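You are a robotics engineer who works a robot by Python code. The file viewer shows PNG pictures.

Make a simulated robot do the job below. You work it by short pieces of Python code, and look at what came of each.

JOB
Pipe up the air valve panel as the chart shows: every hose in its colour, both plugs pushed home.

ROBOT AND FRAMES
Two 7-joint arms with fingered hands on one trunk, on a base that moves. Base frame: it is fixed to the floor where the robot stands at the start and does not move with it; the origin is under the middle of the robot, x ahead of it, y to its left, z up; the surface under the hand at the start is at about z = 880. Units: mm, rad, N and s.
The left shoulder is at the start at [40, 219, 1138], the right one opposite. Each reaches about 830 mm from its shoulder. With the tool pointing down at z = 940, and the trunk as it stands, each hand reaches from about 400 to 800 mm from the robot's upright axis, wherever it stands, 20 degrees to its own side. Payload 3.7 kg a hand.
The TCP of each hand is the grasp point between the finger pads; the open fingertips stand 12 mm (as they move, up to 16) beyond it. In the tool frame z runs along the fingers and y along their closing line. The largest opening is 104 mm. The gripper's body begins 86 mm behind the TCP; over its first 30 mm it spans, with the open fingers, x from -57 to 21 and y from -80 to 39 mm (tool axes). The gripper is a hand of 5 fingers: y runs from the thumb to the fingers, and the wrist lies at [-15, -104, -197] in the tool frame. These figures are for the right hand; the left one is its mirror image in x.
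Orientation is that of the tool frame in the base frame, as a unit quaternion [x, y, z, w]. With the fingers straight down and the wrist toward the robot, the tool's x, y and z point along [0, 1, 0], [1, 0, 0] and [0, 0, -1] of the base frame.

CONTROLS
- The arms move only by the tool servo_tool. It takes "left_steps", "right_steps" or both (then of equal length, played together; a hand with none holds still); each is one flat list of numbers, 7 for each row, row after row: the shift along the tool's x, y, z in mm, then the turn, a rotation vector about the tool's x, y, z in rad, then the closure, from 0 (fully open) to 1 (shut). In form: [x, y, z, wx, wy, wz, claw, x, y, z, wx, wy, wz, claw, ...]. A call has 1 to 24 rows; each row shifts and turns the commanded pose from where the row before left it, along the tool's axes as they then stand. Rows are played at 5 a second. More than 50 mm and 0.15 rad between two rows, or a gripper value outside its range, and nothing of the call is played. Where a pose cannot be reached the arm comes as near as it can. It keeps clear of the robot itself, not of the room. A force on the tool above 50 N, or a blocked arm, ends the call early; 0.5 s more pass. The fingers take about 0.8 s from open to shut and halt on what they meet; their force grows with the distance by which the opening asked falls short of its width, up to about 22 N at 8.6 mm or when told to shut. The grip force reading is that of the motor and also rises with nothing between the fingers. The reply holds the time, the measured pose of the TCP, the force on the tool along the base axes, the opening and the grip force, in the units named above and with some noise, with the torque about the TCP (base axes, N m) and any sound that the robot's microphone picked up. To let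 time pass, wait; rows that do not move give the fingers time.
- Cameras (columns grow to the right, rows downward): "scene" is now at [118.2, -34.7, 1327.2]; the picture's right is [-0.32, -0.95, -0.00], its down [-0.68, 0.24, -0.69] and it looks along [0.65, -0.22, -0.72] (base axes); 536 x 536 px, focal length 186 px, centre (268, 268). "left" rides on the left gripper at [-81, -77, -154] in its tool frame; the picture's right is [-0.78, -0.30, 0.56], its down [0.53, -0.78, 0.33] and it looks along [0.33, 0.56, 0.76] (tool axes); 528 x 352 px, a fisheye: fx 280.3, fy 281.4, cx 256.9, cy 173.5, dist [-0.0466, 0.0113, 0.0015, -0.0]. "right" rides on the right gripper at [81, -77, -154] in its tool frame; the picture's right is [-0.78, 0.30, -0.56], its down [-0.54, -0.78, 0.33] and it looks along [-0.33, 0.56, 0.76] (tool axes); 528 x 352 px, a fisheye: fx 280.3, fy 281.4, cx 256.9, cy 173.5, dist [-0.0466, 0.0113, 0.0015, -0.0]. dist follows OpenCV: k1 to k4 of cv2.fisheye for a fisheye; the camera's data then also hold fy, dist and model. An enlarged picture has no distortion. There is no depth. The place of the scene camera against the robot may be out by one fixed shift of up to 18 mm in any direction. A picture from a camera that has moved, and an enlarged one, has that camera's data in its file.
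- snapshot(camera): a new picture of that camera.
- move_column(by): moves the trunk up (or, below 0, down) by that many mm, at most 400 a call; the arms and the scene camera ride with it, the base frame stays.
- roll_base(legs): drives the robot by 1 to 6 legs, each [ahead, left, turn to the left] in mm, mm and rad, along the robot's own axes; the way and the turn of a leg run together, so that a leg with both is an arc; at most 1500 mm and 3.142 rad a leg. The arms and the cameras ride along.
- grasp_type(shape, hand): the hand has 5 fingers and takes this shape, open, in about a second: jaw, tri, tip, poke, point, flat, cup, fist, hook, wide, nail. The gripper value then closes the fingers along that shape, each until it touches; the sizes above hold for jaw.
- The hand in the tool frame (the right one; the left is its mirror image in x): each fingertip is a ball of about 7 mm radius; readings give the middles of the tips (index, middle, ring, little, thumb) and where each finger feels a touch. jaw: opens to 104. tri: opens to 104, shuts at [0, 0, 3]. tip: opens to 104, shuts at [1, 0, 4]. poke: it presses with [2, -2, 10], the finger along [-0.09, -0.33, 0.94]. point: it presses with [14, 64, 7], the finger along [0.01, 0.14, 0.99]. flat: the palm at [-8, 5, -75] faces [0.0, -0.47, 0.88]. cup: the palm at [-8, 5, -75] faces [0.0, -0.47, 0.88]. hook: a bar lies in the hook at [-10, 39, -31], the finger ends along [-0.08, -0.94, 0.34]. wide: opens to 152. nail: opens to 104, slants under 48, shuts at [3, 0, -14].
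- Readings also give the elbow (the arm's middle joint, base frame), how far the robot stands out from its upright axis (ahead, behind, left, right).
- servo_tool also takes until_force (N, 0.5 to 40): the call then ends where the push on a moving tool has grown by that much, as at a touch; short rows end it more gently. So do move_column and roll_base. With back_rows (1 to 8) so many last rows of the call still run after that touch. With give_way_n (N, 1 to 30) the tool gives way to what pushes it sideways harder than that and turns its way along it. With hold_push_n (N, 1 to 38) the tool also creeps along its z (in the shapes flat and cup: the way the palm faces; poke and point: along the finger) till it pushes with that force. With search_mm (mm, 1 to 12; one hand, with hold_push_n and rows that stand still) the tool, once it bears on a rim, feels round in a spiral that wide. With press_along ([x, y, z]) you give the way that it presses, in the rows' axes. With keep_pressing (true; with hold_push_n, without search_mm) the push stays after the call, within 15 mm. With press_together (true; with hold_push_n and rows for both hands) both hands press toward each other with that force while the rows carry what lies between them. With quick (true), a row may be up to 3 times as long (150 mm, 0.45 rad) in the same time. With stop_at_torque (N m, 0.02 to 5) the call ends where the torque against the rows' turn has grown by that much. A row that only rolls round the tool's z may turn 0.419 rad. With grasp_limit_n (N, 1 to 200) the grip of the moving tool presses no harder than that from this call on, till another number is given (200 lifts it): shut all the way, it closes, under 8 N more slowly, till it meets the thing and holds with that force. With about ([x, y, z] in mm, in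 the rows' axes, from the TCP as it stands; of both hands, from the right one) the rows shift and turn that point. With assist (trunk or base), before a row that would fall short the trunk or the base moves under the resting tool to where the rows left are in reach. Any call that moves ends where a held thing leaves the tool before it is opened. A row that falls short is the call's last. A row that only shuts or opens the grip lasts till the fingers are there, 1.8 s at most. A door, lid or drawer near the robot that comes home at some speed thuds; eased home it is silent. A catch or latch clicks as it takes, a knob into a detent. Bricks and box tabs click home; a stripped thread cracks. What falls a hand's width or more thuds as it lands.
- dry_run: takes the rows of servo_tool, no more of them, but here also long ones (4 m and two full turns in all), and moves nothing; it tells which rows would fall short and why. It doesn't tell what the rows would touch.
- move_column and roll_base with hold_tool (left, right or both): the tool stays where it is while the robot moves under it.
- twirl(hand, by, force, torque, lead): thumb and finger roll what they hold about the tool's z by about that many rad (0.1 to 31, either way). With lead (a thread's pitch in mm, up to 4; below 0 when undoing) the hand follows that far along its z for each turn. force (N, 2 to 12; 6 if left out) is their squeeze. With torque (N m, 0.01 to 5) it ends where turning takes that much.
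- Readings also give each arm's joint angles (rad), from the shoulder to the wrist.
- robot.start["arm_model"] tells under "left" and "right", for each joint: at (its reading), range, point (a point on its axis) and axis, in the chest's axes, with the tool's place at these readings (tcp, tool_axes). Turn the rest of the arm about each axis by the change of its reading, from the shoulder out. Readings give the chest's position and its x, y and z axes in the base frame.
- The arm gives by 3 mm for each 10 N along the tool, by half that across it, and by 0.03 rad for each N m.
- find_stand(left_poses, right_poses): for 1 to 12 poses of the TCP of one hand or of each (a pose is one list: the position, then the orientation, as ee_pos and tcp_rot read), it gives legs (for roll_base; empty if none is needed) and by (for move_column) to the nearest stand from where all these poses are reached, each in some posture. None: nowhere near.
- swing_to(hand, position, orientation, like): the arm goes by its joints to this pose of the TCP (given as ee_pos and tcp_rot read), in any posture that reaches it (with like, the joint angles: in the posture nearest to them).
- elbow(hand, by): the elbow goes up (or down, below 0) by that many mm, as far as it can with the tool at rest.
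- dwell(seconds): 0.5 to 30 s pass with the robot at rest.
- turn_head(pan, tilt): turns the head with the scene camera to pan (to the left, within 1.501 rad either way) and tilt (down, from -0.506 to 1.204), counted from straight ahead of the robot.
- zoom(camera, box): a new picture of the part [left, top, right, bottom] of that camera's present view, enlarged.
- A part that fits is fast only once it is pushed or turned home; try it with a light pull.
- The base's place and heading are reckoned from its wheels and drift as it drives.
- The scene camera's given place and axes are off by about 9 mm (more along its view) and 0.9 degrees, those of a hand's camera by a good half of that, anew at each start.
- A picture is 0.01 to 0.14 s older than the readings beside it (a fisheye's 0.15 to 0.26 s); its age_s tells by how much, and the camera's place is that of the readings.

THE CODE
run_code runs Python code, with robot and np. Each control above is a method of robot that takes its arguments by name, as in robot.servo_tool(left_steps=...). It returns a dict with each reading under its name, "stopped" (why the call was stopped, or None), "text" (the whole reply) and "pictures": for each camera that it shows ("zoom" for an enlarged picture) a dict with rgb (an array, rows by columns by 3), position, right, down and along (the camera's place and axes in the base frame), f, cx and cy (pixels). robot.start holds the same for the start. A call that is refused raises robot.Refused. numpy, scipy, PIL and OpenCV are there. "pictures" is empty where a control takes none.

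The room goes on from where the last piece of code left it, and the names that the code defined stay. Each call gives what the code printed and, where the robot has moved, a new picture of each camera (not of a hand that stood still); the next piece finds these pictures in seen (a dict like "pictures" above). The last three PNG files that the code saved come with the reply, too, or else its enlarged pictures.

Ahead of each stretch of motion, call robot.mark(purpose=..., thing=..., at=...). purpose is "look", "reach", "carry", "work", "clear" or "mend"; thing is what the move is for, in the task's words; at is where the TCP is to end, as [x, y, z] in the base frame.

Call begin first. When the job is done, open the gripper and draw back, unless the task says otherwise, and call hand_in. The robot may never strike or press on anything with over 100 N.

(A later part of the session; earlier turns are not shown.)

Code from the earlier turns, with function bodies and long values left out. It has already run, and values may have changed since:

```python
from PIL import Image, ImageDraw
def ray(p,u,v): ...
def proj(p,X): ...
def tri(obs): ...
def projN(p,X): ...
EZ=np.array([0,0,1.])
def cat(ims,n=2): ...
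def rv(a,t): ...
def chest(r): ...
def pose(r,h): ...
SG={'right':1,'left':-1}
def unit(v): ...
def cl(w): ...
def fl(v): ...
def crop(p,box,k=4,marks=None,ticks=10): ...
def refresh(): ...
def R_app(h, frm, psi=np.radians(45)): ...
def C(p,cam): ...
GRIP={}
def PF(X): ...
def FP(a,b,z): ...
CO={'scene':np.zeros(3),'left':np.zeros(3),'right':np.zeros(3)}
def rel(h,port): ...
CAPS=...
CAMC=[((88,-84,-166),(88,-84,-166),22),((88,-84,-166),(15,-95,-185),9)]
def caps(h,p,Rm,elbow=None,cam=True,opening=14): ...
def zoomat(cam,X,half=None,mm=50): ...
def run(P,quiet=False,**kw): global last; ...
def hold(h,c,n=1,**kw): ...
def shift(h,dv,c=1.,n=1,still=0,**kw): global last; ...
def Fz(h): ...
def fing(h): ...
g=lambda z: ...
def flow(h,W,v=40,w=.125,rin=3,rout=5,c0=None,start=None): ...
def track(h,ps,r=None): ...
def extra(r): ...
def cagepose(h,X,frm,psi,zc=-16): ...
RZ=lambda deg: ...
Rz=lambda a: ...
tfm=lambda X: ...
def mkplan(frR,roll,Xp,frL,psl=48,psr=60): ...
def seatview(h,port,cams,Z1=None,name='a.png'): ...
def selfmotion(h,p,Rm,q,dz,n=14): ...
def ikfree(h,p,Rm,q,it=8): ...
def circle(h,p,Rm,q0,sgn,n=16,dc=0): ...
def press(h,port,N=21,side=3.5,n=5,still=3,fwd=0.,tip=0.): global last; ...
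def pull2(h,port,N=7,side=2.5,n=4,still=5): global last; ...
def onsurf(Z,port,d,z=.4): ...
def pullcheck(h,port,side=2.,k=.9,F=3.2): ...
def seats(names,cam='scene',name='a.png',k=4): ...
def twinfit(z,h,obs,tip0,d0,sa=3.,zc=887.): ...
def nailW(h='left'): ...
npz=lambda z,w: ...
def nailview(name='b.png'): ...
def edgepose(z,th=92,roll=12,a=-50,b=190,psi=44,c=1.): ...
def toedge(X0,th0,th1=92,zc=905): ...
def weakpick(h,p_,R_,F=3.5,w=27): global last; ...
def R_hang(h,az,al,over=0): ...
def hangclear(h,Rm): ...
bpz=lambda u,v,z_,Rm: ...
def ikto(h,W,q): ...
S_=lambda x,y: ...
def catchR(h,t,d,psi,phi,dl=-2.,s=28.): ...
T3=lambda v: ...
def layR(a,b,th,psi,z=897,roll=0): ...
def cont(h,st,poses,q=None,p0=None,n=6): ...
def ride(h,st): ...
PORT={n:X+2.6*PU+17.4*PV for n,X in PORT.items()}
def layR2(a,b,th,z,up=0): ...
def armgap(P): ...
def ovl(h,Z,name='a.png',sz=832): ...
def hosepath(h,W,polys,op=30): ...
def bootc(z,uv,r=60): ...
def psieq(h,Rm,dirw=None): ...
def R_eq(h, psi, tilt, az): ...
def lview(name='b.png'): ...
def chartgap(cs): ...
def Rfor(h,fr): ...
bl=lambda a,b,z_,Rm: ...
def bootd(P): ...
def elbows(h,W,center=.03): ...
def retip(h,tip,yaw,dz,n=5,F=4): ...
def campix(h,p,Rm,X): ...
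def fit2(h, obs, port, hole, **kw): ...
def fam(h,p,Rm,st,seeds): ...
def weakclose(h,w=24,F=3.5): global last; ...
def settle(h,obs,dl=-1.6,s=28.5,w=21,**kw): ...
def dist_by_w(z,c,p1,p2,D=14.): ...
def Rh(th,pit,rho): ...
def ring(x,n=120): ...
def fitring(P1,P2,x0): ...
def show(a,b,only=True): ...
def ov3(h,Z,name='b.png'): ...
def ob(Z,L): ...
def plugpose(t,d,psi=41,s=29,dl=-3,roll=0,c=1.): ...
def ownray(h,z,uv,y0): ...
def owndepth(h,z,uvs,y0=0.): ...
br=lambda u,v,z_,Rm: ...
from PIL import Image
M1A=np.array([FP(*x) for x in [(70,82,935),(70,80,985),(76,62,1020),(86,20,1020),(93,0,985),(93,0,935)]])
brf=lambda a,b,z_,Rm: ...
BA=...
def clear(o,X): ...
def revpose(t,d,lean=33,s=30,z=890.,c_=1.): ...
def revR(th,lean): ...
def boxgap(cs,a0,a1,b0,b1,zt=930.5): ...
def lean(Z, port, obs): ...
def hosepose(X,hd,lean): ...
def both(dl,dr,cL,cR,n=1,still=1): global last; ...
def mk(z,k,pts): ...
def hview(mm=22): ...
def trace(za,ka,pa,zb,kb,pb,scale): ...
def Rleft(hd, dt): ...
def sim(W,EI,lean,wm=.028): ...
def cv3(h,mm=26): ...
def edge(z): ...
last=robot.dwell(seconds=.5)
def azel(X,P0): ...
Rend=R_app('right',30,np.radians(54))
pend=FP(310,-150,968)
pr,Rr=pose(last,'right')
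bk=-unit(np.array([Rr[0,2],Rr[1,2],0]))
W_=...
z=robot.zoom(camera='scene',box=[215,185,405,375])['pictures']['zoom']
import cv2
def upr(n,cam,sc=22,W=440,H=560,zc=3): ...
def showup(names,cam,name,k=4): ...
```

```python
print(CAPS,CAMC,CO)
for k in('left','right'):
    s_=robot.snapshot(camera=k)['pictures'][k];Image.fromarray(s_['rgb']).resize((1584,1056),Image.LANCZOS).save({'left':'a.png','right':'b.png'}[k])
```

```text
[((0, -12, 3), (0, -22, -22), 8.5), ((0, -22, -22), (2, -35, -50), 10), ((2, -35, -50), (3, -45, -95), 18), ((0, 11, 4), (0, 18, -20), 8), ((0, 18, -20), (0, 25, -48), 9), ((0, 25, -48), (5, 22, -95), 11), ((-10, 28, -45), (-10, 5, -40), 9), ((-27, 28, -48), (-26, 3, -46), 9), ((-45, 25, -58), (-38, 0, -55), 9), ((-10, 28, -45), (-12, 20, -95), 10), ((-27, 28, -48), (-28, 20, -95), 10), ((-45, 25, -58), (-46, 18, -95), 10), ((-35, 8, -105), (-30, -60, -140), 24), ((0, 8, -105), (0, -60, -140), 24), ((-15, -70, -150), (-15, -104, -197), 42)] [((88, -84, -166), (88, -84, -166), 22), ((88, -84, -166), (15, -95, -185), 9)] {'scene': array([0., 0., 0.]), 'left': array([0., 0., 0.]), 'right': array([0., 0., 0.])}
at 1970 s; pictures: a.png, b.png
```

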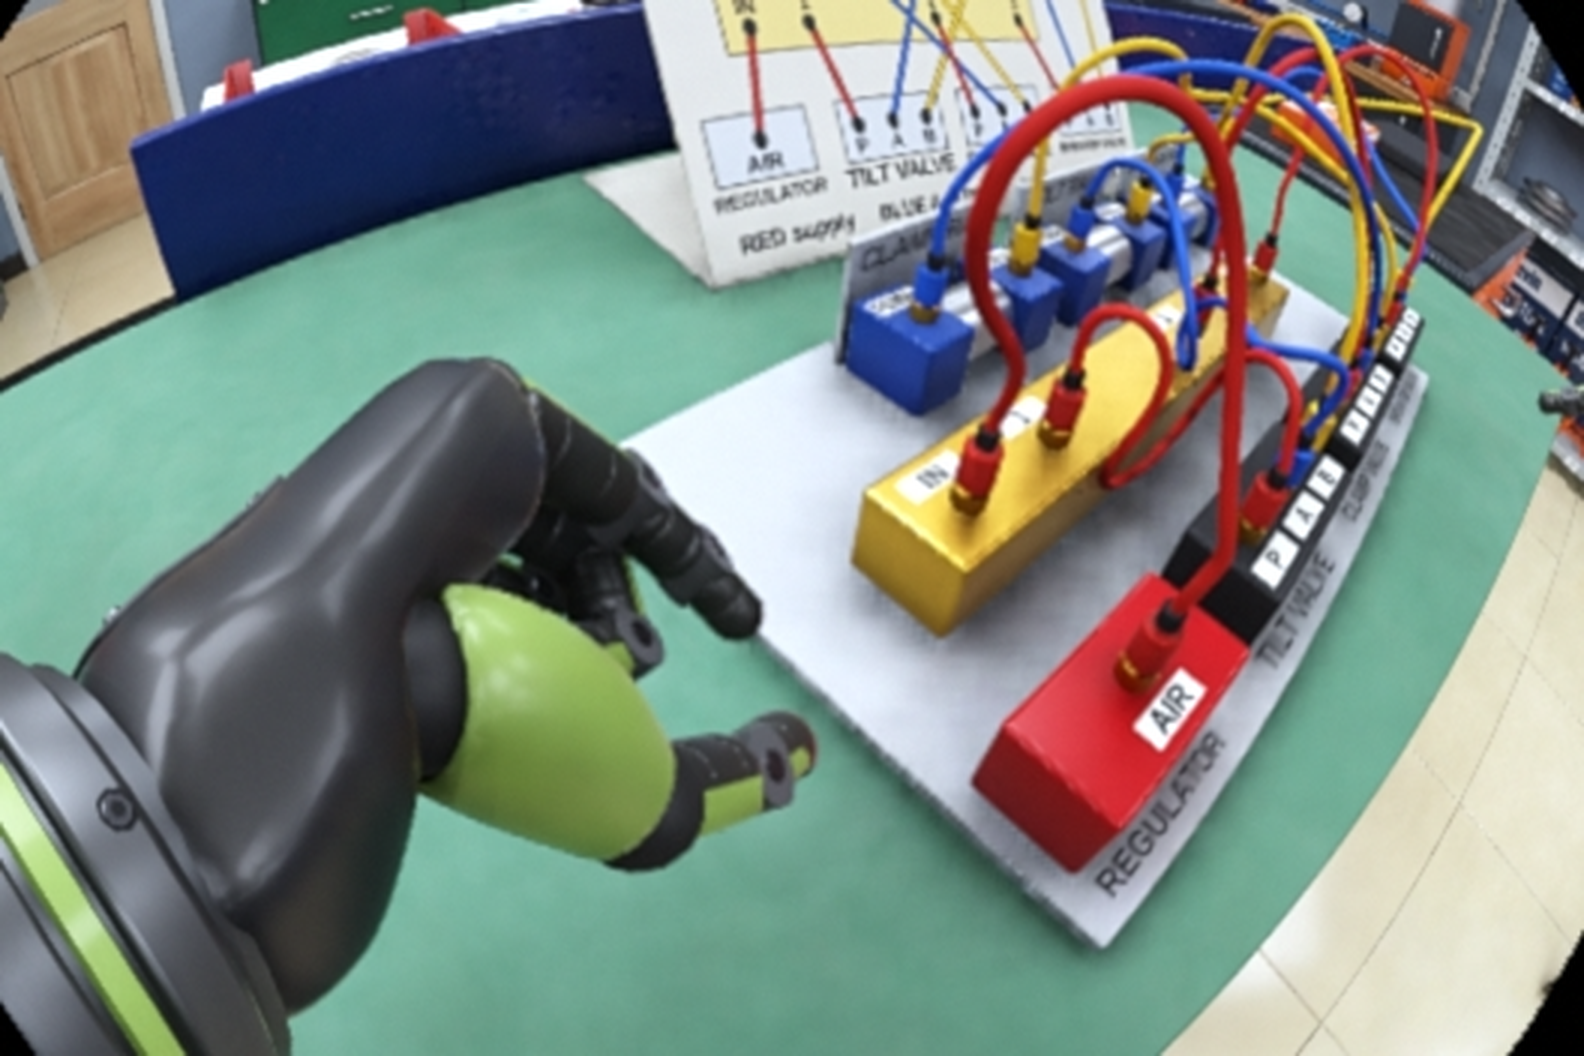

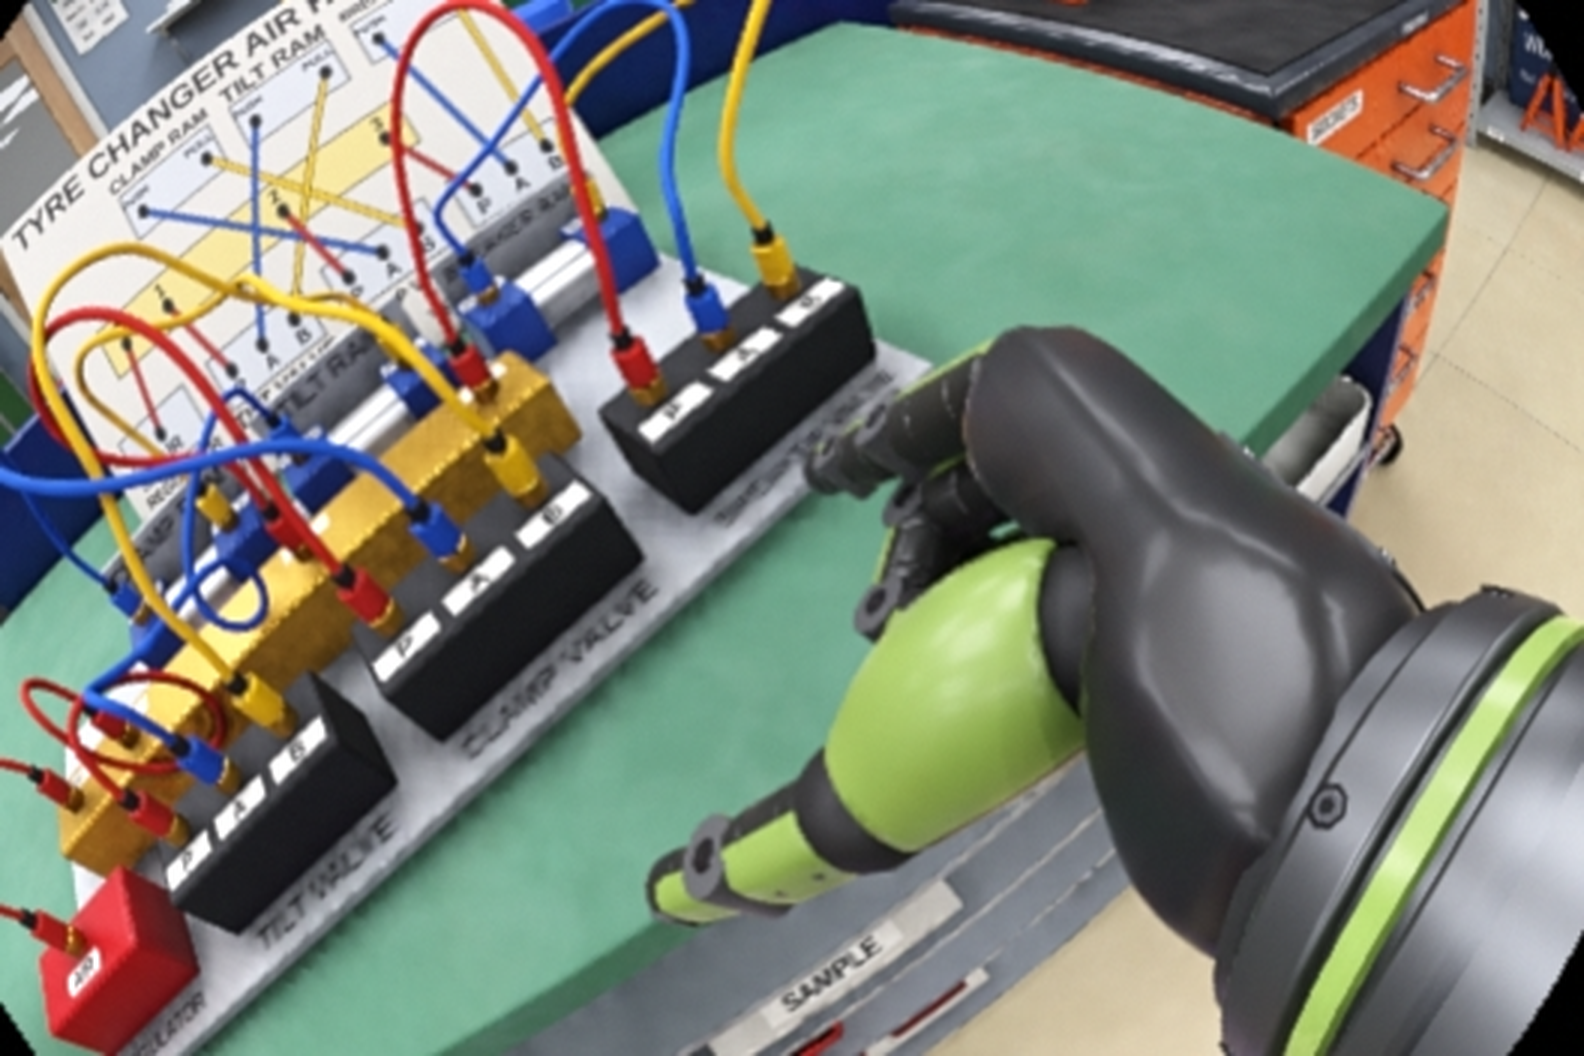

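```python
zs=robot.zoom(camera='scene',box=[215,185,405,375])['pictures']['zoom'];zr=robot.snapshot(camera='right')['pictures']['right'];zl=robot.snapshot(camera='left')['pictures']['left']
SP={'R3':('P3','M3',[(784,500),(800,470),(818,430),(833,370),(835,320),(820,280),(785,262),(745,268),(705,300),(680,345),(660,390),(648,425),(638,455)],[(622,335),(600,260),(575,160),(545,65),(510,15),(470,3),(425,25),(400,80),(398,170),(415,260),(435,310),(458,345)]),
'U3':('A3','PUSH3',[(820,487),(840,455),(835,410),(838,350),(836,290),(810,262),(775,258),(730,280),(690,305),(650,327),(605,342),(597,365),(595,385)],[(695,285),(672,220),(668,160),(682,70),(675,20),(640,0),(600,15),(550,65),(500,140),(445,200),(440,225),(465,258)]),
'Y3':('B3','PULL3',[(858,470),(868,432),(920,375),(995,298),(940,283),(850,282),(760,290),(715,298),(685,320),(675,355)],[(762,230),(730,180),(735,100),(762,0),(790,-70),(750,-35),(690,5),(620,50),(575,95),(572,140),(590,180)]),
'R2':('P2','M2',[(621,575),(623,500),(620,430),(603,375),(570,347),(530,345),(490,365),(467,405),(478,432),(510,460),(510,505)],[(345,575),(290,510),(220,430),(160,350),(100,315),(55,322),(35,370),(55,430),(100,460),(190,460),(230,470),(268,510)]),
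'U2':('A2','PUSH1',[(668,555),(665,510),(640,487),(580,470),(520,440),(460,395),(400,378),(340,390),(292,430),(278,490)],[(420,510),(370,465),(300,445),(220,455),(130,478),(50,487),(0,470),(0,465),(25,500),(60,545),(110,588)]),
'Y2':('B2','PULL1',[(713,535),(712,480),(690,440),(650,410),(600,380),(550,362),(500,348),(450,332),(410,337),(383,365),(378,450)],[(497,440),(440,380),(380,325),(300,305),(250,287),(200,312),(130,330),(85,350),(88,390),(140,440),(200,485)]),
'Y1':('B1','PULL2',[(543,612),(552,530),(550,450),(540,380),(538,320),(548,300),(553,340),(550,375),(535,405)],[(238,685),(180,625),(130,555),(90,470),(50,390),(42,310),(80,265),(135,248),(200,275),(270,300),(340,298),(385,320),(410,345)]),
'U1':('A1','PUSH2',[(492,635),(498,600),(460,575),(470,545),(482,528),(478,545),(462,575),(453,540),(460,470),(470,420),(455,410),(448,435)],[(185,745),(130,712),(90,698),(150,645),(195,580),(235,565),(265,600),(230,627),(192,585),(200,450),(235,395),(275,415)])}
A_,B_=C(zs,'scene'),C(zr,'right')
def rs(p,n):
    p=np.array(p,float);s=np.r_[0,np.cumsum(np.linalg.norm(np.diff(p,axis=0),axis=1))];t=np.linspace(0,s[-1],n);return np.c_[tuple(np.interp(t,s,p[:,i]) for i in range(p.shape[1]))]
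HP={}
for k,(n0,n1,pa,pb) in SP.items():
    pa=rs(np.array(pa)/2.,90);pb=rs(np.array(pb)/3.,90);Rs=[ray(A_,*x) for x in pa];Rt=[ray(B_,*x) for x in pb]
    da=np.array([r[1] for r in Rs]);db=np.array([r[1] for r in Rt]);n=np.cross(da[:,None],db[None]);D=np.abs(n@(Rt[0][0]-Rs[0][0]))/np.linalg.norm(n,axis=2)
    Cc=np.full((91,91),1e9);Cc[0,0]=0
    for i in range(90):
        for j in range(90): Cc[i+1,j+1]=D[i,j]+min(Cc[i,j],Cc[i,j+1]+1.5,Cc[i+1,j]+1.5)
    i=j=90;pts=[]
    while i>0 and j>0:
        pts.append(tri([(A_,*pa[i-1]),(B_,*pb[j-1])])[0]);m=np.argmin([Cc[i-1,j-1],Cc[i-1,j]+1.5,Cc[i,j-1]+1.5]);i,j=[(i-1,j-1),(i-1,j),(i,j-1)][m]
    from scipy.ndimage import uniform_filter1d
    pts=uniform_filter1d(np.array(pts[::-1]),7,axis=0,mode='nearest');pts=rs(np.vstack([PORT[n0]+33*EZ,pts[2:-2],PORT[n1]+33*EZ]),16);HP[k]=pts
    print(k,'L %.0f'%np.linalg.norm(np.diff(pts,axis=0),axis=1).sum(),' '.join('(%d,%d,%d)'%tuple(PF(x)) for x in pts))
im=Image.fromarray(zl['rgb']).resize((1584,1056),Image.LANCZOS);d_=ImageDraw.Draw(im)
for k,p in HP.items(): d_.line([tuple(x) for x in (projN(C(zl,'left'),p)+.5)*3],fill={'R':'magenta','U':'cyan','Y':'white'}[k[0]],width=2)
im.crop((900,0,1584,560)).resize((1368,1120),Image.LANCZOS).save('a.png')
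```

```text
R3 L 322 (361,0,963) (368,2,983) (372,3,1004) (379,7,1024) (385,14,1044) (391,24,1062) (393,36,1079) (386,51,1093) (374,68,1093) (361,81,1082) (351,88,1064) (340,88,1045) (332,87,1025) (325,85,1005) (321,84,984) (318,82,963)
U3 L 361 (398,0,963) (401,1,986) (415,17,997) (431,33,1006) (449,48,1013) (466,64,1021) (479,80,1033) (486,100,1045) (480,122,1049) (460,135,1044) (439,141,1034) (419,147,1021) (397,152,1010) (376,158,1002) (361,168,987) (359,167,963)
Y3 L 378 (435,0,963) (434,3,988) (441,0,1012) (455,-2,1034) (470,-5,1054) (489,-4,1071) (504,15,1069) (511,38,1061) (511,62,1051) (505,85,1043) (493,106,1035) (477,125,1027) (462,144,1017) (453,162,1002) (448,173,979) (437,167,963)
R2 L 318 (226,0,963) (228,9,981) (228,14,1002) (227,20,1022) (227,27,1043) (225,37,1061) (217,46,1079) (202,54,1091) (184,66,1089) (170,75,1076) (164,79,1057) (170,81,1036) (183,83,1020) (198,83,1004) (206,84,984) (207,82,963)
U2 L 371 (263,0,963) (260,7,984) (246,13,1004) (227,23,1015) (207,32,1024) (188,25,1039) (168,29,1053) (152,43,1066) (141,64,1073) (131,87,1070) (121,109,1064) (111,128,1051) (103,143,1032) (95,155,1011) (92,161,987) (90,167,963)
Y2 L 346 (300,0,963) (300,9,982) (297,18,1003) (290,35,1018) (278,52,1028) (271,74,1033) (259,93,1040) (240,105,1046) (220,115,1053) (200,125,1061) (181,139,1063) (168,153,1051) (163,162,1031) (164,166,1008) (167,170,985) (168,167,963)
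Y1 L 373 (165,0,963) (169,5,988) (172,12,1014) (176,23,1037) (180,37,1060) (184,51,1082) (194,68,1099) (214,86,1099) (231,101,1087) (244,108,1064) (255,116,1042) (268,127,1021) (283,141,1004) (295,155,985) (304,168,964) (302,167,963)
U1 L 319 (128,0,963) (129,0,984) (122,14,993) (131,32,984) (147,46,977) (164,59,973) (177,71,960) (175,74,939) (160,68,948) (162,78,967) (174,93,977) (187,108,988) (202,123,994) (213,141,991) (221,159,981) (225,167,963)
at 1970 s; pictures: a.png
```

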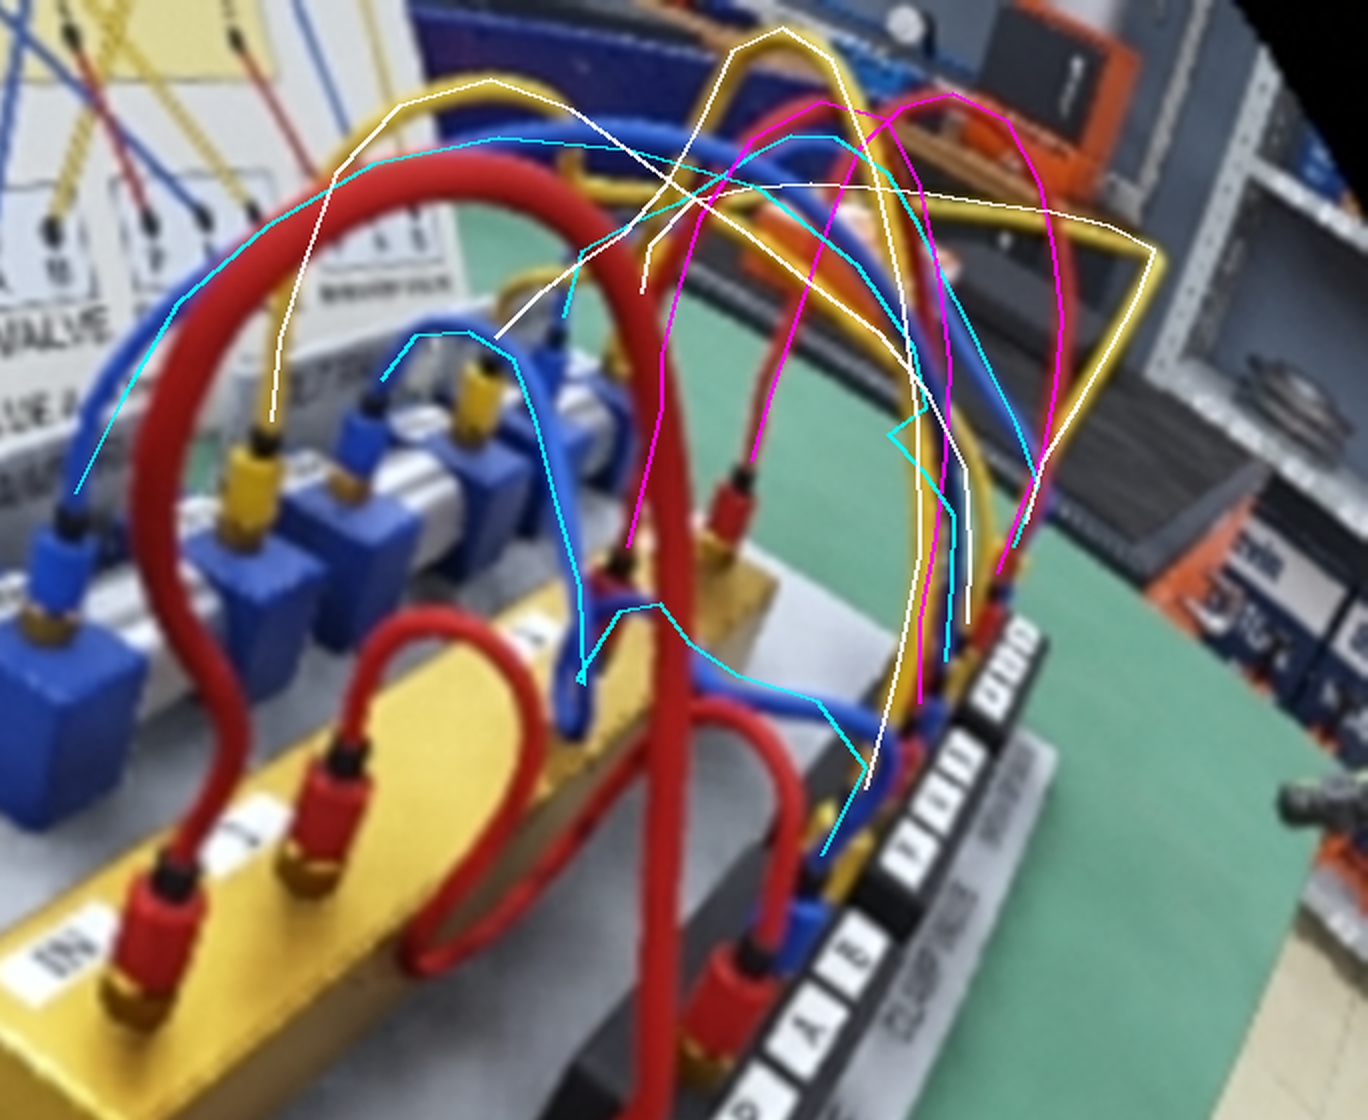

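```python
PLUGS={n:[PORT[n]+4*EZ,PORT[n]+26*EZ] for n in PORT}
def segd(cs,poly,r):
    Pn=rs(poly,max(8,int(np.linalg.norm(np.diff(np.array(poly),axis=0),axis=1).sum()/4)));o=[]
    for a,b,rr in cs:
        ab=b-a;t=np.clip((Pn-a)@ab/max(ab@ab,1e-6),0,1);o.append(np.linalg.norm(Pn-a-t[:,None]*ab,axis=1).min()-rr-r)
    return np.array(o)
BOX={'V1':(72,187,-25,18,930.5),'V2':(206,321,-25,18,930.5),'V3':(340,456,-25,18,930.5),'MAN':(-8,345,64,102,930.5),'RAM':(72,456,148,192,930.5),'NAME':(70,460,197,201,958)}
def gpose(h,n,fr,ps,zc=17.,roll=0.):
    R_=R_app(h,fr,np.radians(ps))
    if roll: R_=rv(unit(R_[:,2]*[1,1,0]),np.radians(roll))@R_
    return PORT[n]+zc*EZ-R_@np.array([.6*SG[h],-.6,3.8]),R_
def clear(h,n,p_,R_,op=20):
    cs=caps(h,p_,R_,opening=op);o={k:segd(cs,v,3).min() for k,v in HP.items()}
    o.update({k:segd(cs,v,7).min() for k,v in PLUGS.items() if k!=n and np.linalg.norm(PORT[k]-PORT[n])<220})
    o.update({k:min(boxgap(cs,*v)) for k,v in BOX.items()});return o
def worst(o,k=4): return ' '.join('%s %d'%(a,b) for a,b in sorted(o.items(),key=lambda x:x[1])[:k])
for n in('P3','M3','PULL3','M2'):
    res=[]
    for hh in('right','left'):
        for fr in range(-180,180,10):
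            for ps in(30,40,50,60,68):
                o=clear(hh,n,*gpose(hh,n,fr,ps));res.append((sum(min(v-4,0)**2 for v in o.values()),hh,fr,ps,worst(o)))
    print(n);[print('  ',round(r[0]),*r[1:]) for r in sorted(res)[:12]]
```

```text
P3
   0 left -40 30 R3 8 V3 9 Y2 10 A3 12
   0 left -40 40 V3 8 Y2 8 R3 9 B2 9
   0 left -40 50 B2 6 Y2 7 V3 8 R3 9
   0 left -30 30 R3 8 V3 9 A3 10 Y2 16
   0 left -30 40 V3 8 R3 9 A3 10 Y2 16
   0 left -30 50 V3 8 R3 9 A3 10 B2 14
   0 left -30 60 V3 8 R3 10 A3 10 V2 12
   0 left -30 68 V2 5 V3 8 R3 10 A3 10
   0 left -20 30 R3 8 A3 8 V3 9 U3 14
   0 left -20 40 V3 8 A3 8 R3 9 U3 15
   0 left -20 50 V3 8 A3 8 R3 9 U3 16
   0 left -20 60 V3 8 A3 8 R3 10 U3 17
M3
   0 left 100 30 R3 3 U3 3 MAN 9 Y1 33
   1 left 90 30 U3 3 R3 3 MAN 9 Y3 32
   2 left 110 30 U3 2 R3 3 MAN 9 Y1 26
   9 left 120 30 U3 1 R3 4 MAN 9 Y1 19
   9 left 70 30 U3 1 R3 7 MAN 9 Y3 22
   10 right 160 30 U3 0 Y1 6 R3 8 MAN 9
   25 right 150 30 U3 -1 R3 8 MAN 9 Y1 15
   26 right 120 30 U3 -1 R3 4 MAN 9 PUSH3 19
   27 left 80 30 U3 -1 R3 5 MAN 9 Y3 25
   28 left 130 30 U3 -1 R3 6 MAN 9 Y1 13
   44 right -10 40 Y2 0 R2 0 B2 4 MAN 8
   47 right 0 50 Y2 -2 P3 0 U2 4 B2 6
PULL3
   0 left -180 30 Y3 4 RAM 9 NAME 10 U3 20
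   0 left -180 40 NAME 6 Y3 7 RAM 8 U3 28
   0 left -170 30 Y3 4 NAME 8 RAM 9 U3 13
   0 left -170 40 NAME 4 RAM 8 Y3 8 U3 20
   0 left -160 30 Y3 5 NAME 6 U3 6 RAM 9
   0 left 20 68 U3 5 RAM 8 Y3 10 NAME 17
   0 left 30 68 RAM 8 Y3 10 U3 11 NAME 15
   0 left 40 60 Y3 7 U3 7 RAM 8 NAME 13
   0 left 40 68 RAM 8 Y3 10 NAME 13 U3 20
   0 left 50 60 RAM 8 Y3 9 NAME 11 U3 16
   0 left 50 68 RAM 8 Y3 10 NAME 11 U3 29
   0 left 60 60 RAM 8 NAME 9 Y3 10 U3 26
M2
   24 left 160 50 U1 0 PUSH2 4 Y2 4 MAN 8
   37 right -180 50 PULL1 -2 Y2 3 U1 3 PUSH2 7
   66 right -180 40 U1 -3 Y1 1 PULL1 2 Y2 3
   71 right 170 50 Y1 -3 PUSH2 1 U1 3 MAN 8
   106 left 160 40 U1 -6 Y2 2 Y1 3 MAN 8
   107 left -110 40 U1 -5 U2 0 MAN 8 R2 9
   109 left -90 50 U1 -6 MAN 8 R2 9 M1 15
   144 left 170 40 Y2 -4 U1 -4 PUSH2 4 MAN 8
   146 left 160 60 NAME -7 RAM -1 PUSH2 4 U1 4
   149 left -100 40 U1 -8 U2 4 MAN 8 R2 9
   153 left 10 50 R2 -4 U2 -3 P2 0 U1 3
   159 left 110 50 Y1 -8 R3 2 U1 2 M3 5
at 1970 s; pictures: none, as the robot has not moved
```

```python
c,Cm=chest(last)
for n in('P3','M3','M2','B3'):
    res=[];hh='right'
    for fr in range(-40,125,5):
        for ps in(30,40,50,60,68):
            o=clear(hh,n,*gpose(hh,n,fr,ps));res.append((sum(min(v-8,0)**2 for v in o.values()),hh,fr,ps,worst(o,5)))
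    print(n)
    for r in sorted(res)[:8]:
        print('  ',round(r[0]),*r[1:],end='');track('right',flow('right',[(*gpose('right',n,r[2],r[3]),0.)]))
```

```text
P3
   0 right -25 50 V3 8 Y2 8 A3 9 R3 9 B2 10  track right end [ 0.96  0.41 -1.    1.46 -0.02 -1.47  2.39] min margin 0.53 maxerr 0.0 elbow over table z 9999
   0 right -25 60 V3 8 B2 8 Y2 9 A3 9 R3 10  track right end [ 0.81  0.39 -0.89  1.5  -0.24 -1.36  2.47] min margin 0.53 maxerr 0.0 elbow over table z 9999
   0 right -20 30 R3 8 A3 8 V3 9 Y2 9 U3 15  track right end [ 1.22  0.39 -1.19  1.28  0.39 -1.56  2.15] min margin 0.45 maxerr 0.0 elbow over table z 9999
   0 right -20 40 V3 8 A3 8 R3 9 Y2 11 B2 16  track right end [ 1.09  0.44 -1.1   1.41  0.22 -1.49  2.25] min margin 0.52 maxerr 0.0 elbow over table z 9999
   0 right -20 50 V3 8 A3 8 R3 9 Y2 13 B2 14  track right end [ 0.95  0.46 -1.    1.49  0.02 -1.39  2.35] min margin 0.60 maxerr 0.0 elbow over table z 9999
   0 right -20 60 V3 8 A3 8 R3 10 B2 12 Y2 13  track right end [ 0.8   0.44 -0.89  1.54 -0.19 -1.27  2.43] min margin 0.57 maxerr 0.0 elbow over table z 9999
   0 right -20 68 V3 8 A3 8 R3 10 B2 12 Y2 14  track right end [ 0.68  0.4  -0.78  1.54 -0.38 -1.14  2.51] min margin 0.50 maxerr 0.0 elbow over table z 9999
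   0 right -15 30 A3 8 R3 8 V3 9 Y2 12 U3 13  track right end [ 1.21  0.43 -1.2   1.32  0.42 -1.49  2.09] min margin 0.52 maxerr 0.0 elbow over table z 9999
M3
   97 right 120 30 U3 -1 R3 4 MAN 9 PUSH3 19 Y3 20  track right end [ 1.47  0.05 -1.24  0.07  2.06 -1.63 -1.02] min margin 0.04 maxerr 132.3 elbow over table z 9999
   122 right -5 50 U2 0 B2 1 Y2 2 P3 7 MAN 8  track right end [ 1.04  0.33 -1.06  1.3   0.11 -1.14  2.2 ] min margin 0.62 maxerr 0.0 elbow over table z 9999
   124 right -5 40 Y2 -3 B2 6 R2 7 MAN 8 P3 8  track right end [ 1.16  0.29 -1.16  1.2   0.29 -1.24  2.09] min margin 0.62 maxerr 0.0 elbow over table z 9999
   136 right 115 30 R3 -2 U3 2 MAN 9 Y3 16 PUSH3 24  track right end [ 1.47  0.06 -1.23  0.06  2.06 -1.58 -0.97] min margin 0.03 maxerr 123.1 elbow over table z 9999
   165 right -10 40 Y2 0 R2 0 B2 4 MAN 8 R3 9  track right end [ 1.16  0.25 -1.15  1.17  0.24 -1.31  2.16] min margin 0.62 maxerr 0.0 elbow over table z 9999
   167 right 0 50 Y2 -2 P3 0 U2 4 B2 6 R3 6  track right end [ 1.04  0.37 -1.07  1.31  0.18 -1.05  2.14] min margin 0.62 maxerr 0.0 elbow over table z 9999
   222 right 0 40 Y2 -6 P3 3 R3 5 MAN 8 B2 10  track right end [ 1.17  0.33 -1.16  1.22  0.35 -1.16  2.02] min margin 0.62 maxerr 0.0 elbow over table z 9999
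   251 right -10 50 U2 -3 B2 -1 Y2 1 MAN 8 R2 8  track right end [ 1.04  0.28 -1.06  1.27  0.05 -1.22  2.27] min margin 0.62 maxerr 0.0 elbow over table z 9999
M2
   443 right 35 50 U2 -9 R2 0 Y2 0 A2 4 U1 7  track right end [ 1.1   0.5  -1.22  1.44  0.69 -0.66  1.64] min margin 0.62 maxerr 0.0 elbow over table z 9999
   480 right 35 40 R2 -8 U2 -5 Y2 2 U1 7 MAN 8  track right end [ 1.19  0.45 -1.27  1.42  0.73 -0.84  1.58] min margin 0.62 maxerr 0.0 elbow over table z 9999
   498 right 40 40 Y2 -5 R2 -4 U2 -4 MAN 8 U1 8  track right end [ 1.22  0.47 -1.31  1.38  0.87 -0.76  1.44] min margin 0.62 maxerr 0.0 elbow over table z 9999
   510 right 30 50 U2 -10 R2 -1 A2 0 U1 7 MAN 8  track right end [ 1.06  0.48 -1.17  1.49  0.54 -0.76  1.77] min margin 0.62 maxerr 0.0 elbow over table z 9999
   667 right 40 50 Y2 -8 R2 -6 U2 -5 A2 7 MAN 8  track right end [ 1.15  0.51 -1.28  1.39  0.89 -0.57  1.47] min margin 0.62 maxerr 0.0 elbow over table z 9999
   673 right 30 40 R2 -11 U2 -8 Y1 3 U1 6 MAN 8  track right end [ 1.16  0.44 -1.25  1.46  0.62 -0.92  1.7 ] min margin 0.62 maxerr 0.0 elbow over table z 9999
   757 right 95 40 Y2 -12 R3 -7 Y1 0 MAN 8 R2 9  track right end [ 1.33  0.15 -1.17  0.46  2.04 -1.25 -0.45] min margin 0.11 maxerr 37.1 elbow over table z 9999
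   782 right 90 40 Y2 -15 R3 -6 Y1 4 U2 7 MAN 8  track right end [ 1.4  -0.03 -1.13  0.06  2.05 -1.3  -0.58] min margin 0.03 maxerr 16.6 elbow over table z 9999
B3
   0 right 15 40 V3 8 A3 8 Y3 9 U3 14 R3 37  track right end [ 1.24  0.66 -1.26  1.12  0.9  -0.7   1.45] min margin 0.64 maxerr 0.0 elbow over table z 9999
   0 right 15 50 V3 8 A3 8 Y3 9 U3 15 P3 44  track right end [ 1.16  0.7  -1.21  1.14  0.9  -0.52  1.52] min margin 0.64 maxerr 0.0 elbow over table z 9999
   0 right 15 60 V3 8 A3 8 Y3 10 U3 16 P3 44  track right end [ 1.08  0.72 -1.18  1.14  0.9  -0.32  1.59] min margin 0.64 maxerr 0.0 elbow over table z 9999
   0 right 15 68 V3 8 A3 8 Y3 10 U3 16 P3 44  track right end [ 1.02  0.72 -1.16  1.11  0.9  -0.16  1.64] min margin 0.64 maxerr 0.0 elbow over table z 9999
   0 right 20 30 Y3 8 A3 8 V3 9 U3 14 R3 34  track right end [ 1.33  0.6  -1.32  1.01  1.02 -0.8   1.22] min margin 0.64 maxerr 0.0 elbow over table z 9999
   0 right 20 40 V3 8 A3 8 Y3 9 U3 15 R3 41  track right end [ 1.26  0.66 -1.29  1.06  1.08 -0.64  1.26] min margin 0.64 maxerr 0.0 elbow over table z 9999
   0 right 20 50 V3 8 A3 8 Y3 9 U3 16 P3 45  track right end [ 1.2   0.71 -1.28  1.08  1.18 -0.45  1.25] min margin 0.64 maxerr 0.0 elbow over table z 9999
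   0 right 20 60 V3 8 A3 8 Y3 10 U3 17 P3 45  track right end [ 1.17  0.73 -1.33  1.06  1.43 -0.24  1.13] min margin 0.64 maxerr 0.0 elbow over table z 9999
at 1970 s; pictures: none, as the robot has not moved
```

```python
def setgrip(h,ps,s=31.,dep=0.):
    d=np.array([-SG[h]*np.sin(np.radians(ps)),0,np.cos(np.radians(ps))]);nn=unit(np.cross([0,1.,0],d));nn*=np.sign(nn[2])
    GRIP[h]=(np.array([.6*SG[h],-.6,3.8])+dep*nn+s*d,d)
def pathclear(h,n,W,op=None):
    o={}
    for p_,R_,c_ in W:
        for k,v in clear(h,n,p_,R_,op=op or 104*(1-c_)).items(): o[k]=min(o.get(k,1e9),v)
    print('  path',worst(o,6))
h='right';setgrip(h,48)
pg,Rg=gpose(h,'P3',-10,48,zc=18);fw=unit(Rg[:,2]*[1,1,0]);print(Rg@GRIP[h][1])
W_=flow(h,[(pg-55*fw+14*EZ,Rg,cl(24)),(pg-16*fw+3*EZ,Rg,cl(22))],v=25,w=.1);pathclear(h,'P3',W_);track(h,W_)
robot.mark(purpose='reach',thing='red plug in P3 (stands 1 mm proud)',at=fl(pg))
run({h:W_})
def aimview(h,n,cams=('scene','right'),name='a.png',mm=30):
    refresh();Z={};ims=[];p_,R_=pose(last,h);ft=np.array(last[h+'_fingertips'])
    for k in cams:
        z=zoomat(k,PORT[n]+18*EZ,mm=mm);Z[k]=z;H,W=z['rgb'].shape[:2]
        ims.append(crop(g(z),(60,60,460,460),2,ticks=20,marks=None));d_=ImageDraw.Draw(ims[-1]);pc=C(z,k)
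        for X,col in((PORT[n]+33*EZ,'cyan'),(PORT[n],'cyan'),(p_+R_@ft[0],'magenta'),(p_+R_@ft[4],'magenta')):
            u,v=(proj(pc,X)-60+.5)*2;d_.ellipse([u-3,v-3,u+3,v+3],fill=col)
        print(k,'boot',proj(pc,PORT[n]+33*EZ).round(1),'base',proj(pc,PORT[n]).round(1))
    cat(ims,len(ims)).save(name);return Z
Z=aimview(h,'P3');rel(h,'P3')
```

```text
[ 0.  0. -1.]
  path V3 12 R3 14 A3 15 V2 22 U3 22 B2 27
  track right end [ 0.96  0.6  -1.03  1.6   0.18 -1.26  2.23] min margin 0.54 maxerr 0.0 elbow over table z 9999
   right err [-0.8  0.4 -2.9] rot 0.007
scene boot [285.8 229. ] base [253.7 315.1]
right boot [239.9 187.5] base [313.6 334.1]
   right P3 pin [ -3.5 -15.3 -12.8] tilt 0.1 0.1 F [-0.4  1.3  0.3]
at 1973 s; pictures: scene, right, a.png
```

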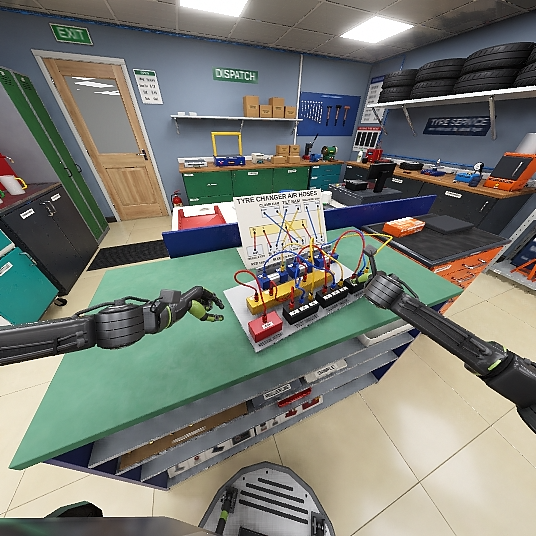

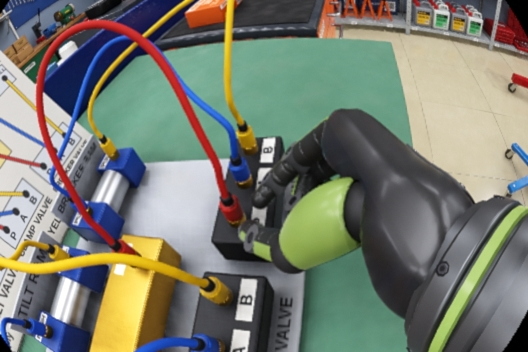

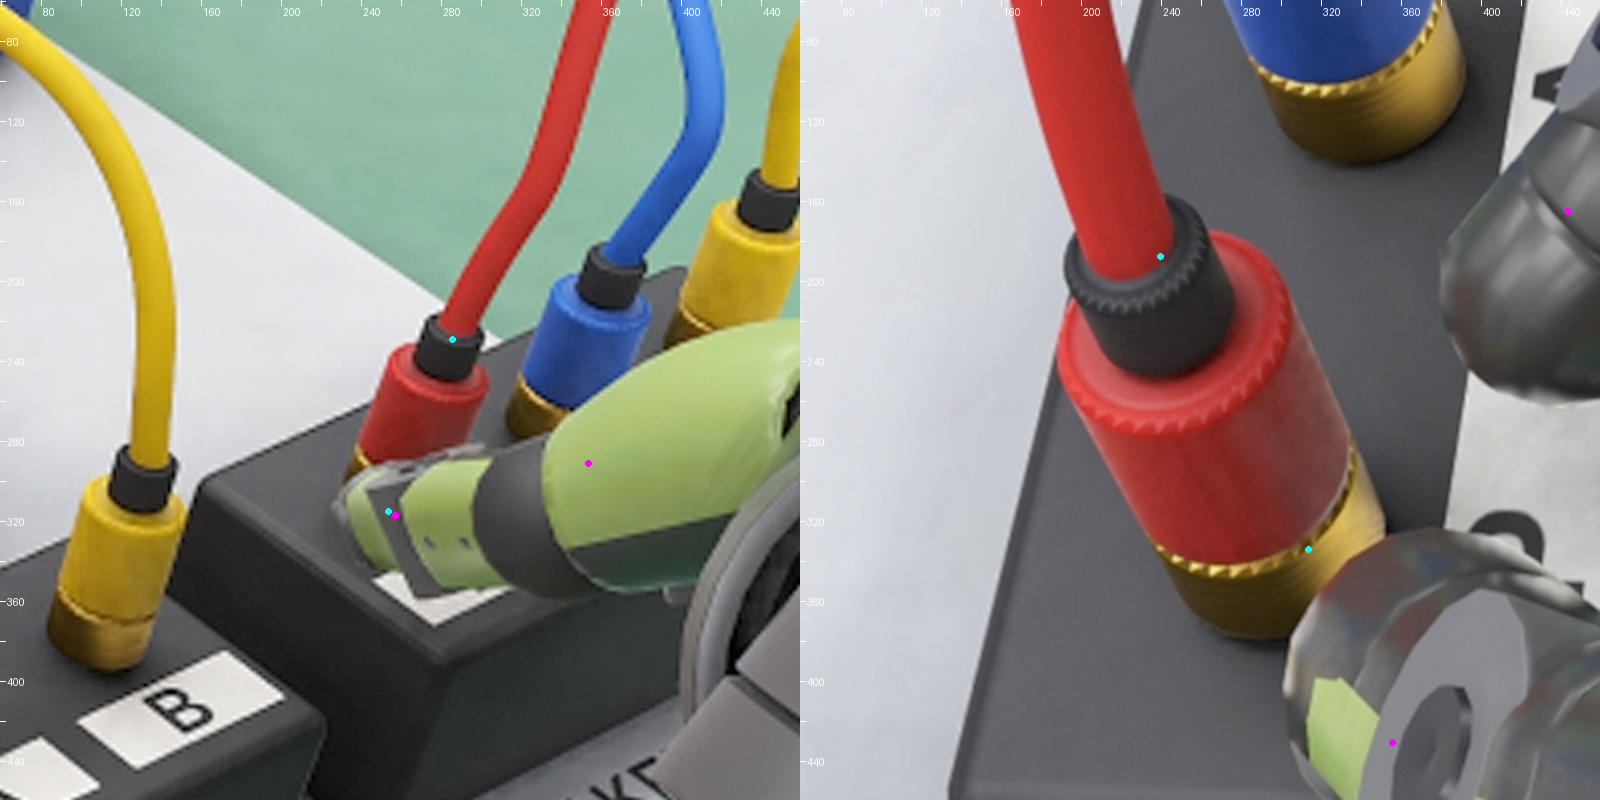

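```python
pg2=pg+1.6*fw+1.0*EZ
run({h:flow(h,[(pg2,Rg,cl(20))],v=9,rin=2,rout=2)})
rel(h,'P3')
Z=aimview(h,'P3');fing(h)
```

```text
right err [ 0.4 -0.2  1.3] rot 0.002
   right P3 pin [  0.7   1.5 -10.7] tilt 0.1 0.1 F [-0.5 -0.   0.6]
scene boot [286.3 229.1] base [254.1 315.1]
right boot [239.4 190.8] base [295.6 332.7]
  right tips [0.2, 16.6, 4.1]  [-0.1, -18.5, 3.1] touch None w 20.1 ff 0.1 F [-0.5, 0.0, 0.6]
at 1974 s; pictures: scene, right, a.png
```

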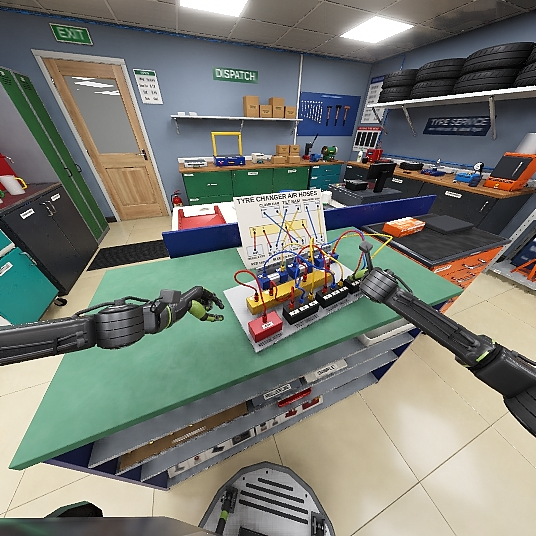

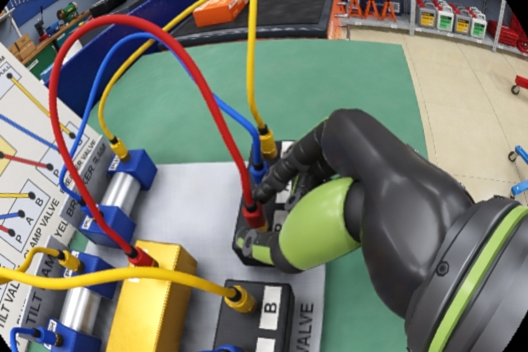

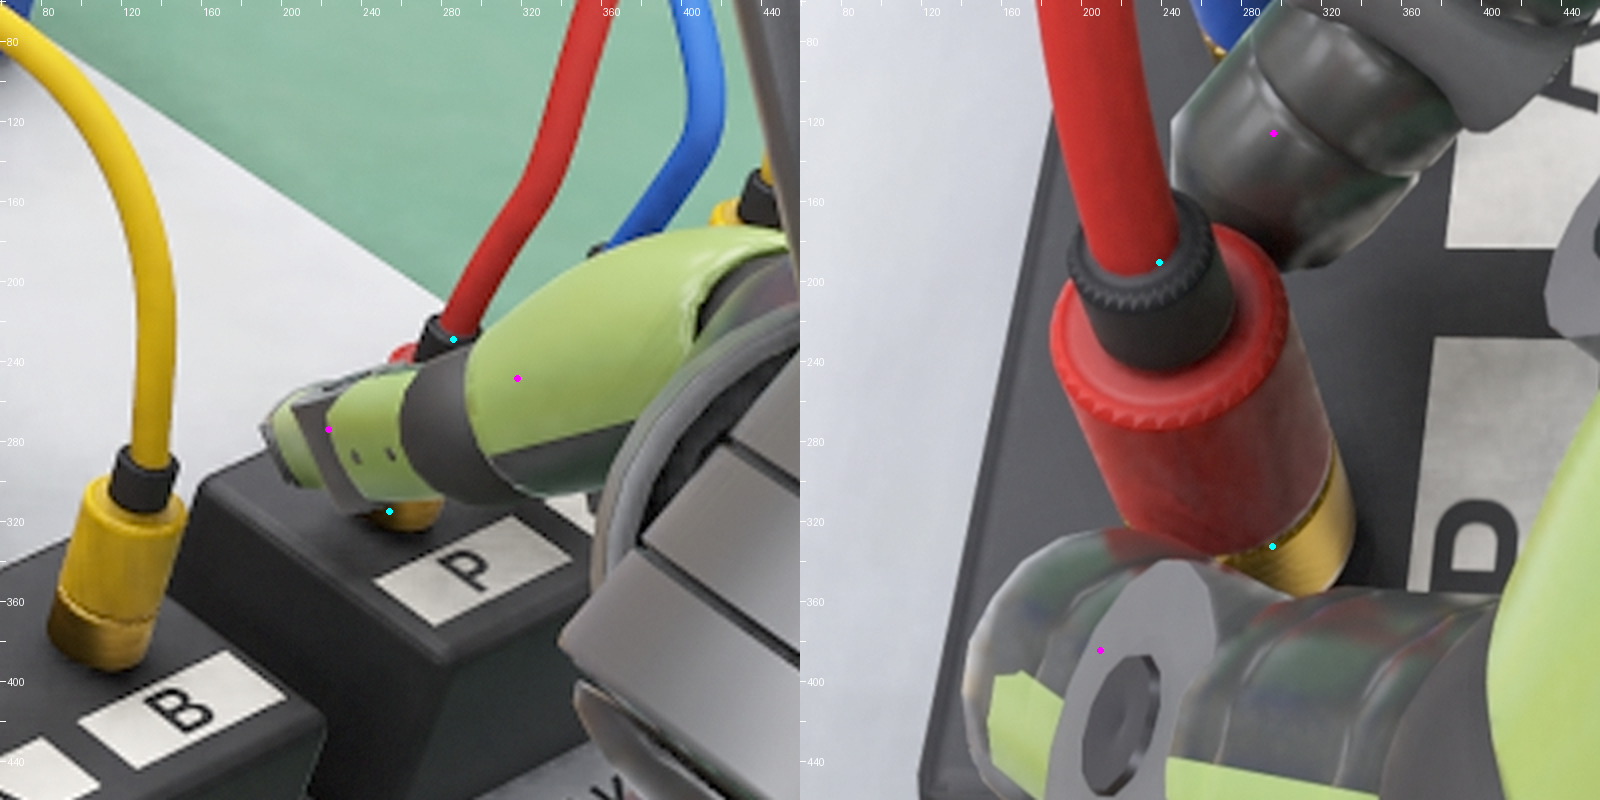

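```python
def seatpic(n,cams=('scene','right')):
    refresh();o=[]
    for k in cams:
        im,el=upr(n,k,sc=18,W=500,H=560);im=Image.fromarray((255*(im/255.)**.6).astype(np.uint8));d_=ImageDraw.Draw(im)
        yb=560*.55+7*np.sin(np.radians(el))*18;d_.line([440,yb,500,yb],fill='cyan');d_.line([0,yb,60,yb],fill='cyan');d_.text((25,5),'%s %s el %.0f'%(n,k,el),fill='white');o.append(im)
    return o
S0=seatpic('P3')
robot.mark(purpose='work',thing='press the red plug in P3 fully home',at=fl(pg))
shift(h,.6*fw-1.2*EZ,c=cl(20),n=1)
hold(h,1.,2);fing(h);rel(h,'P3')
S1=seatpic('P3');cat(S0+S1,2).save('a.png')
```

```text
right tips [1.2, 11.5, 4.3]  [-0.2, -10.3, 2.0] touch [[0.1, 8.8, 2.8], None, None, None, [-0.2, -4.4, 2.8]] w 8.7 ff 22.0 F [-0.8, 0.7, -1.0]
   right P3 pin [ -0.9   2.4 -10.7] tilt 0.0 0.2 F [-0.8  0.6 -1. ]
at 1976 s; pictures: scene, right, a.png
```

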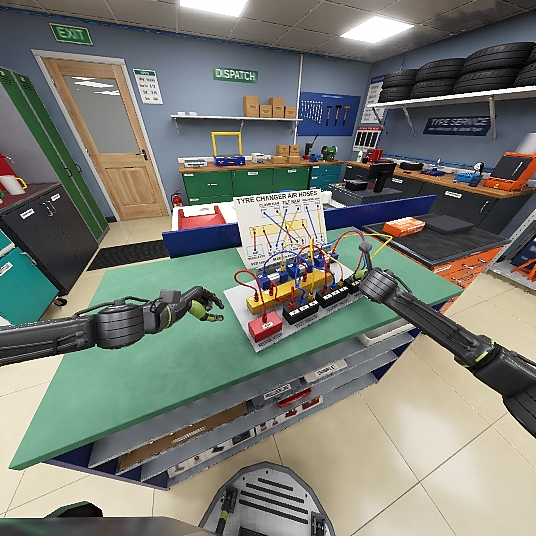

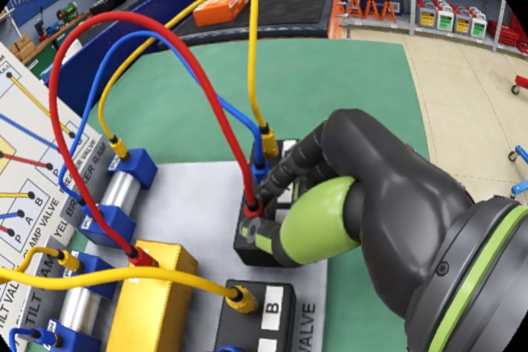

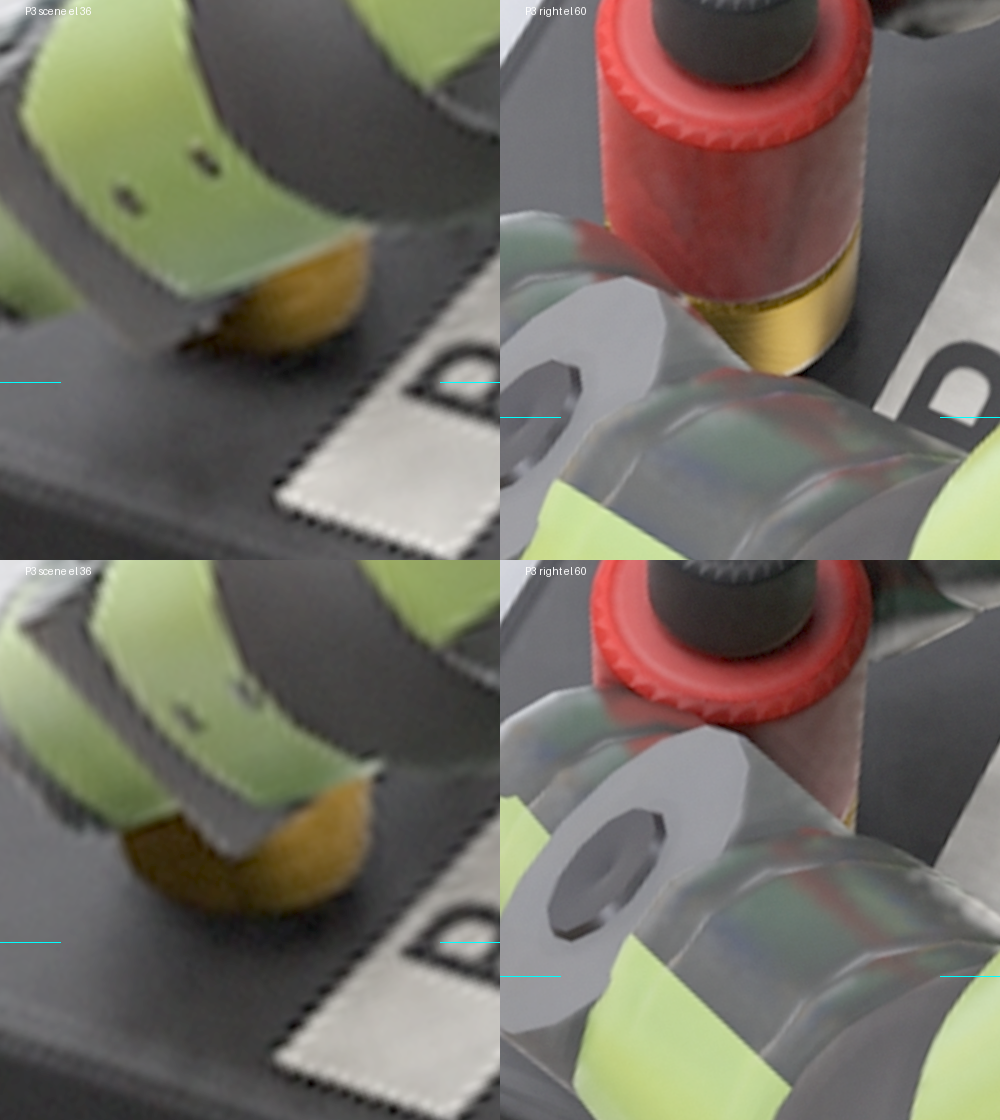

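```python
ok=press(h,'P3',N=21,side=0.,n=3,still=3);print(ok)
S2=seatpic('P3');cat(S1+S2,2).save('a.png')
```

```text
>> []
   right P3 pin [  1.3   2.1 -15.3] tilt 0.8 1.3 F [ 0.6 -1.6 19.4]
  right tips [1.2, 11.5, 4.3]  [2.9, -10.2, 2.8] touch [[1.3, 8.1, 3.7], None, None, None, [4.3, -5.9, 3.0]] w 9.0 ff 22.2 F [0.5, -1.6, 19.4]
False
at 1978 s; pictures: scene, right, a.png
```

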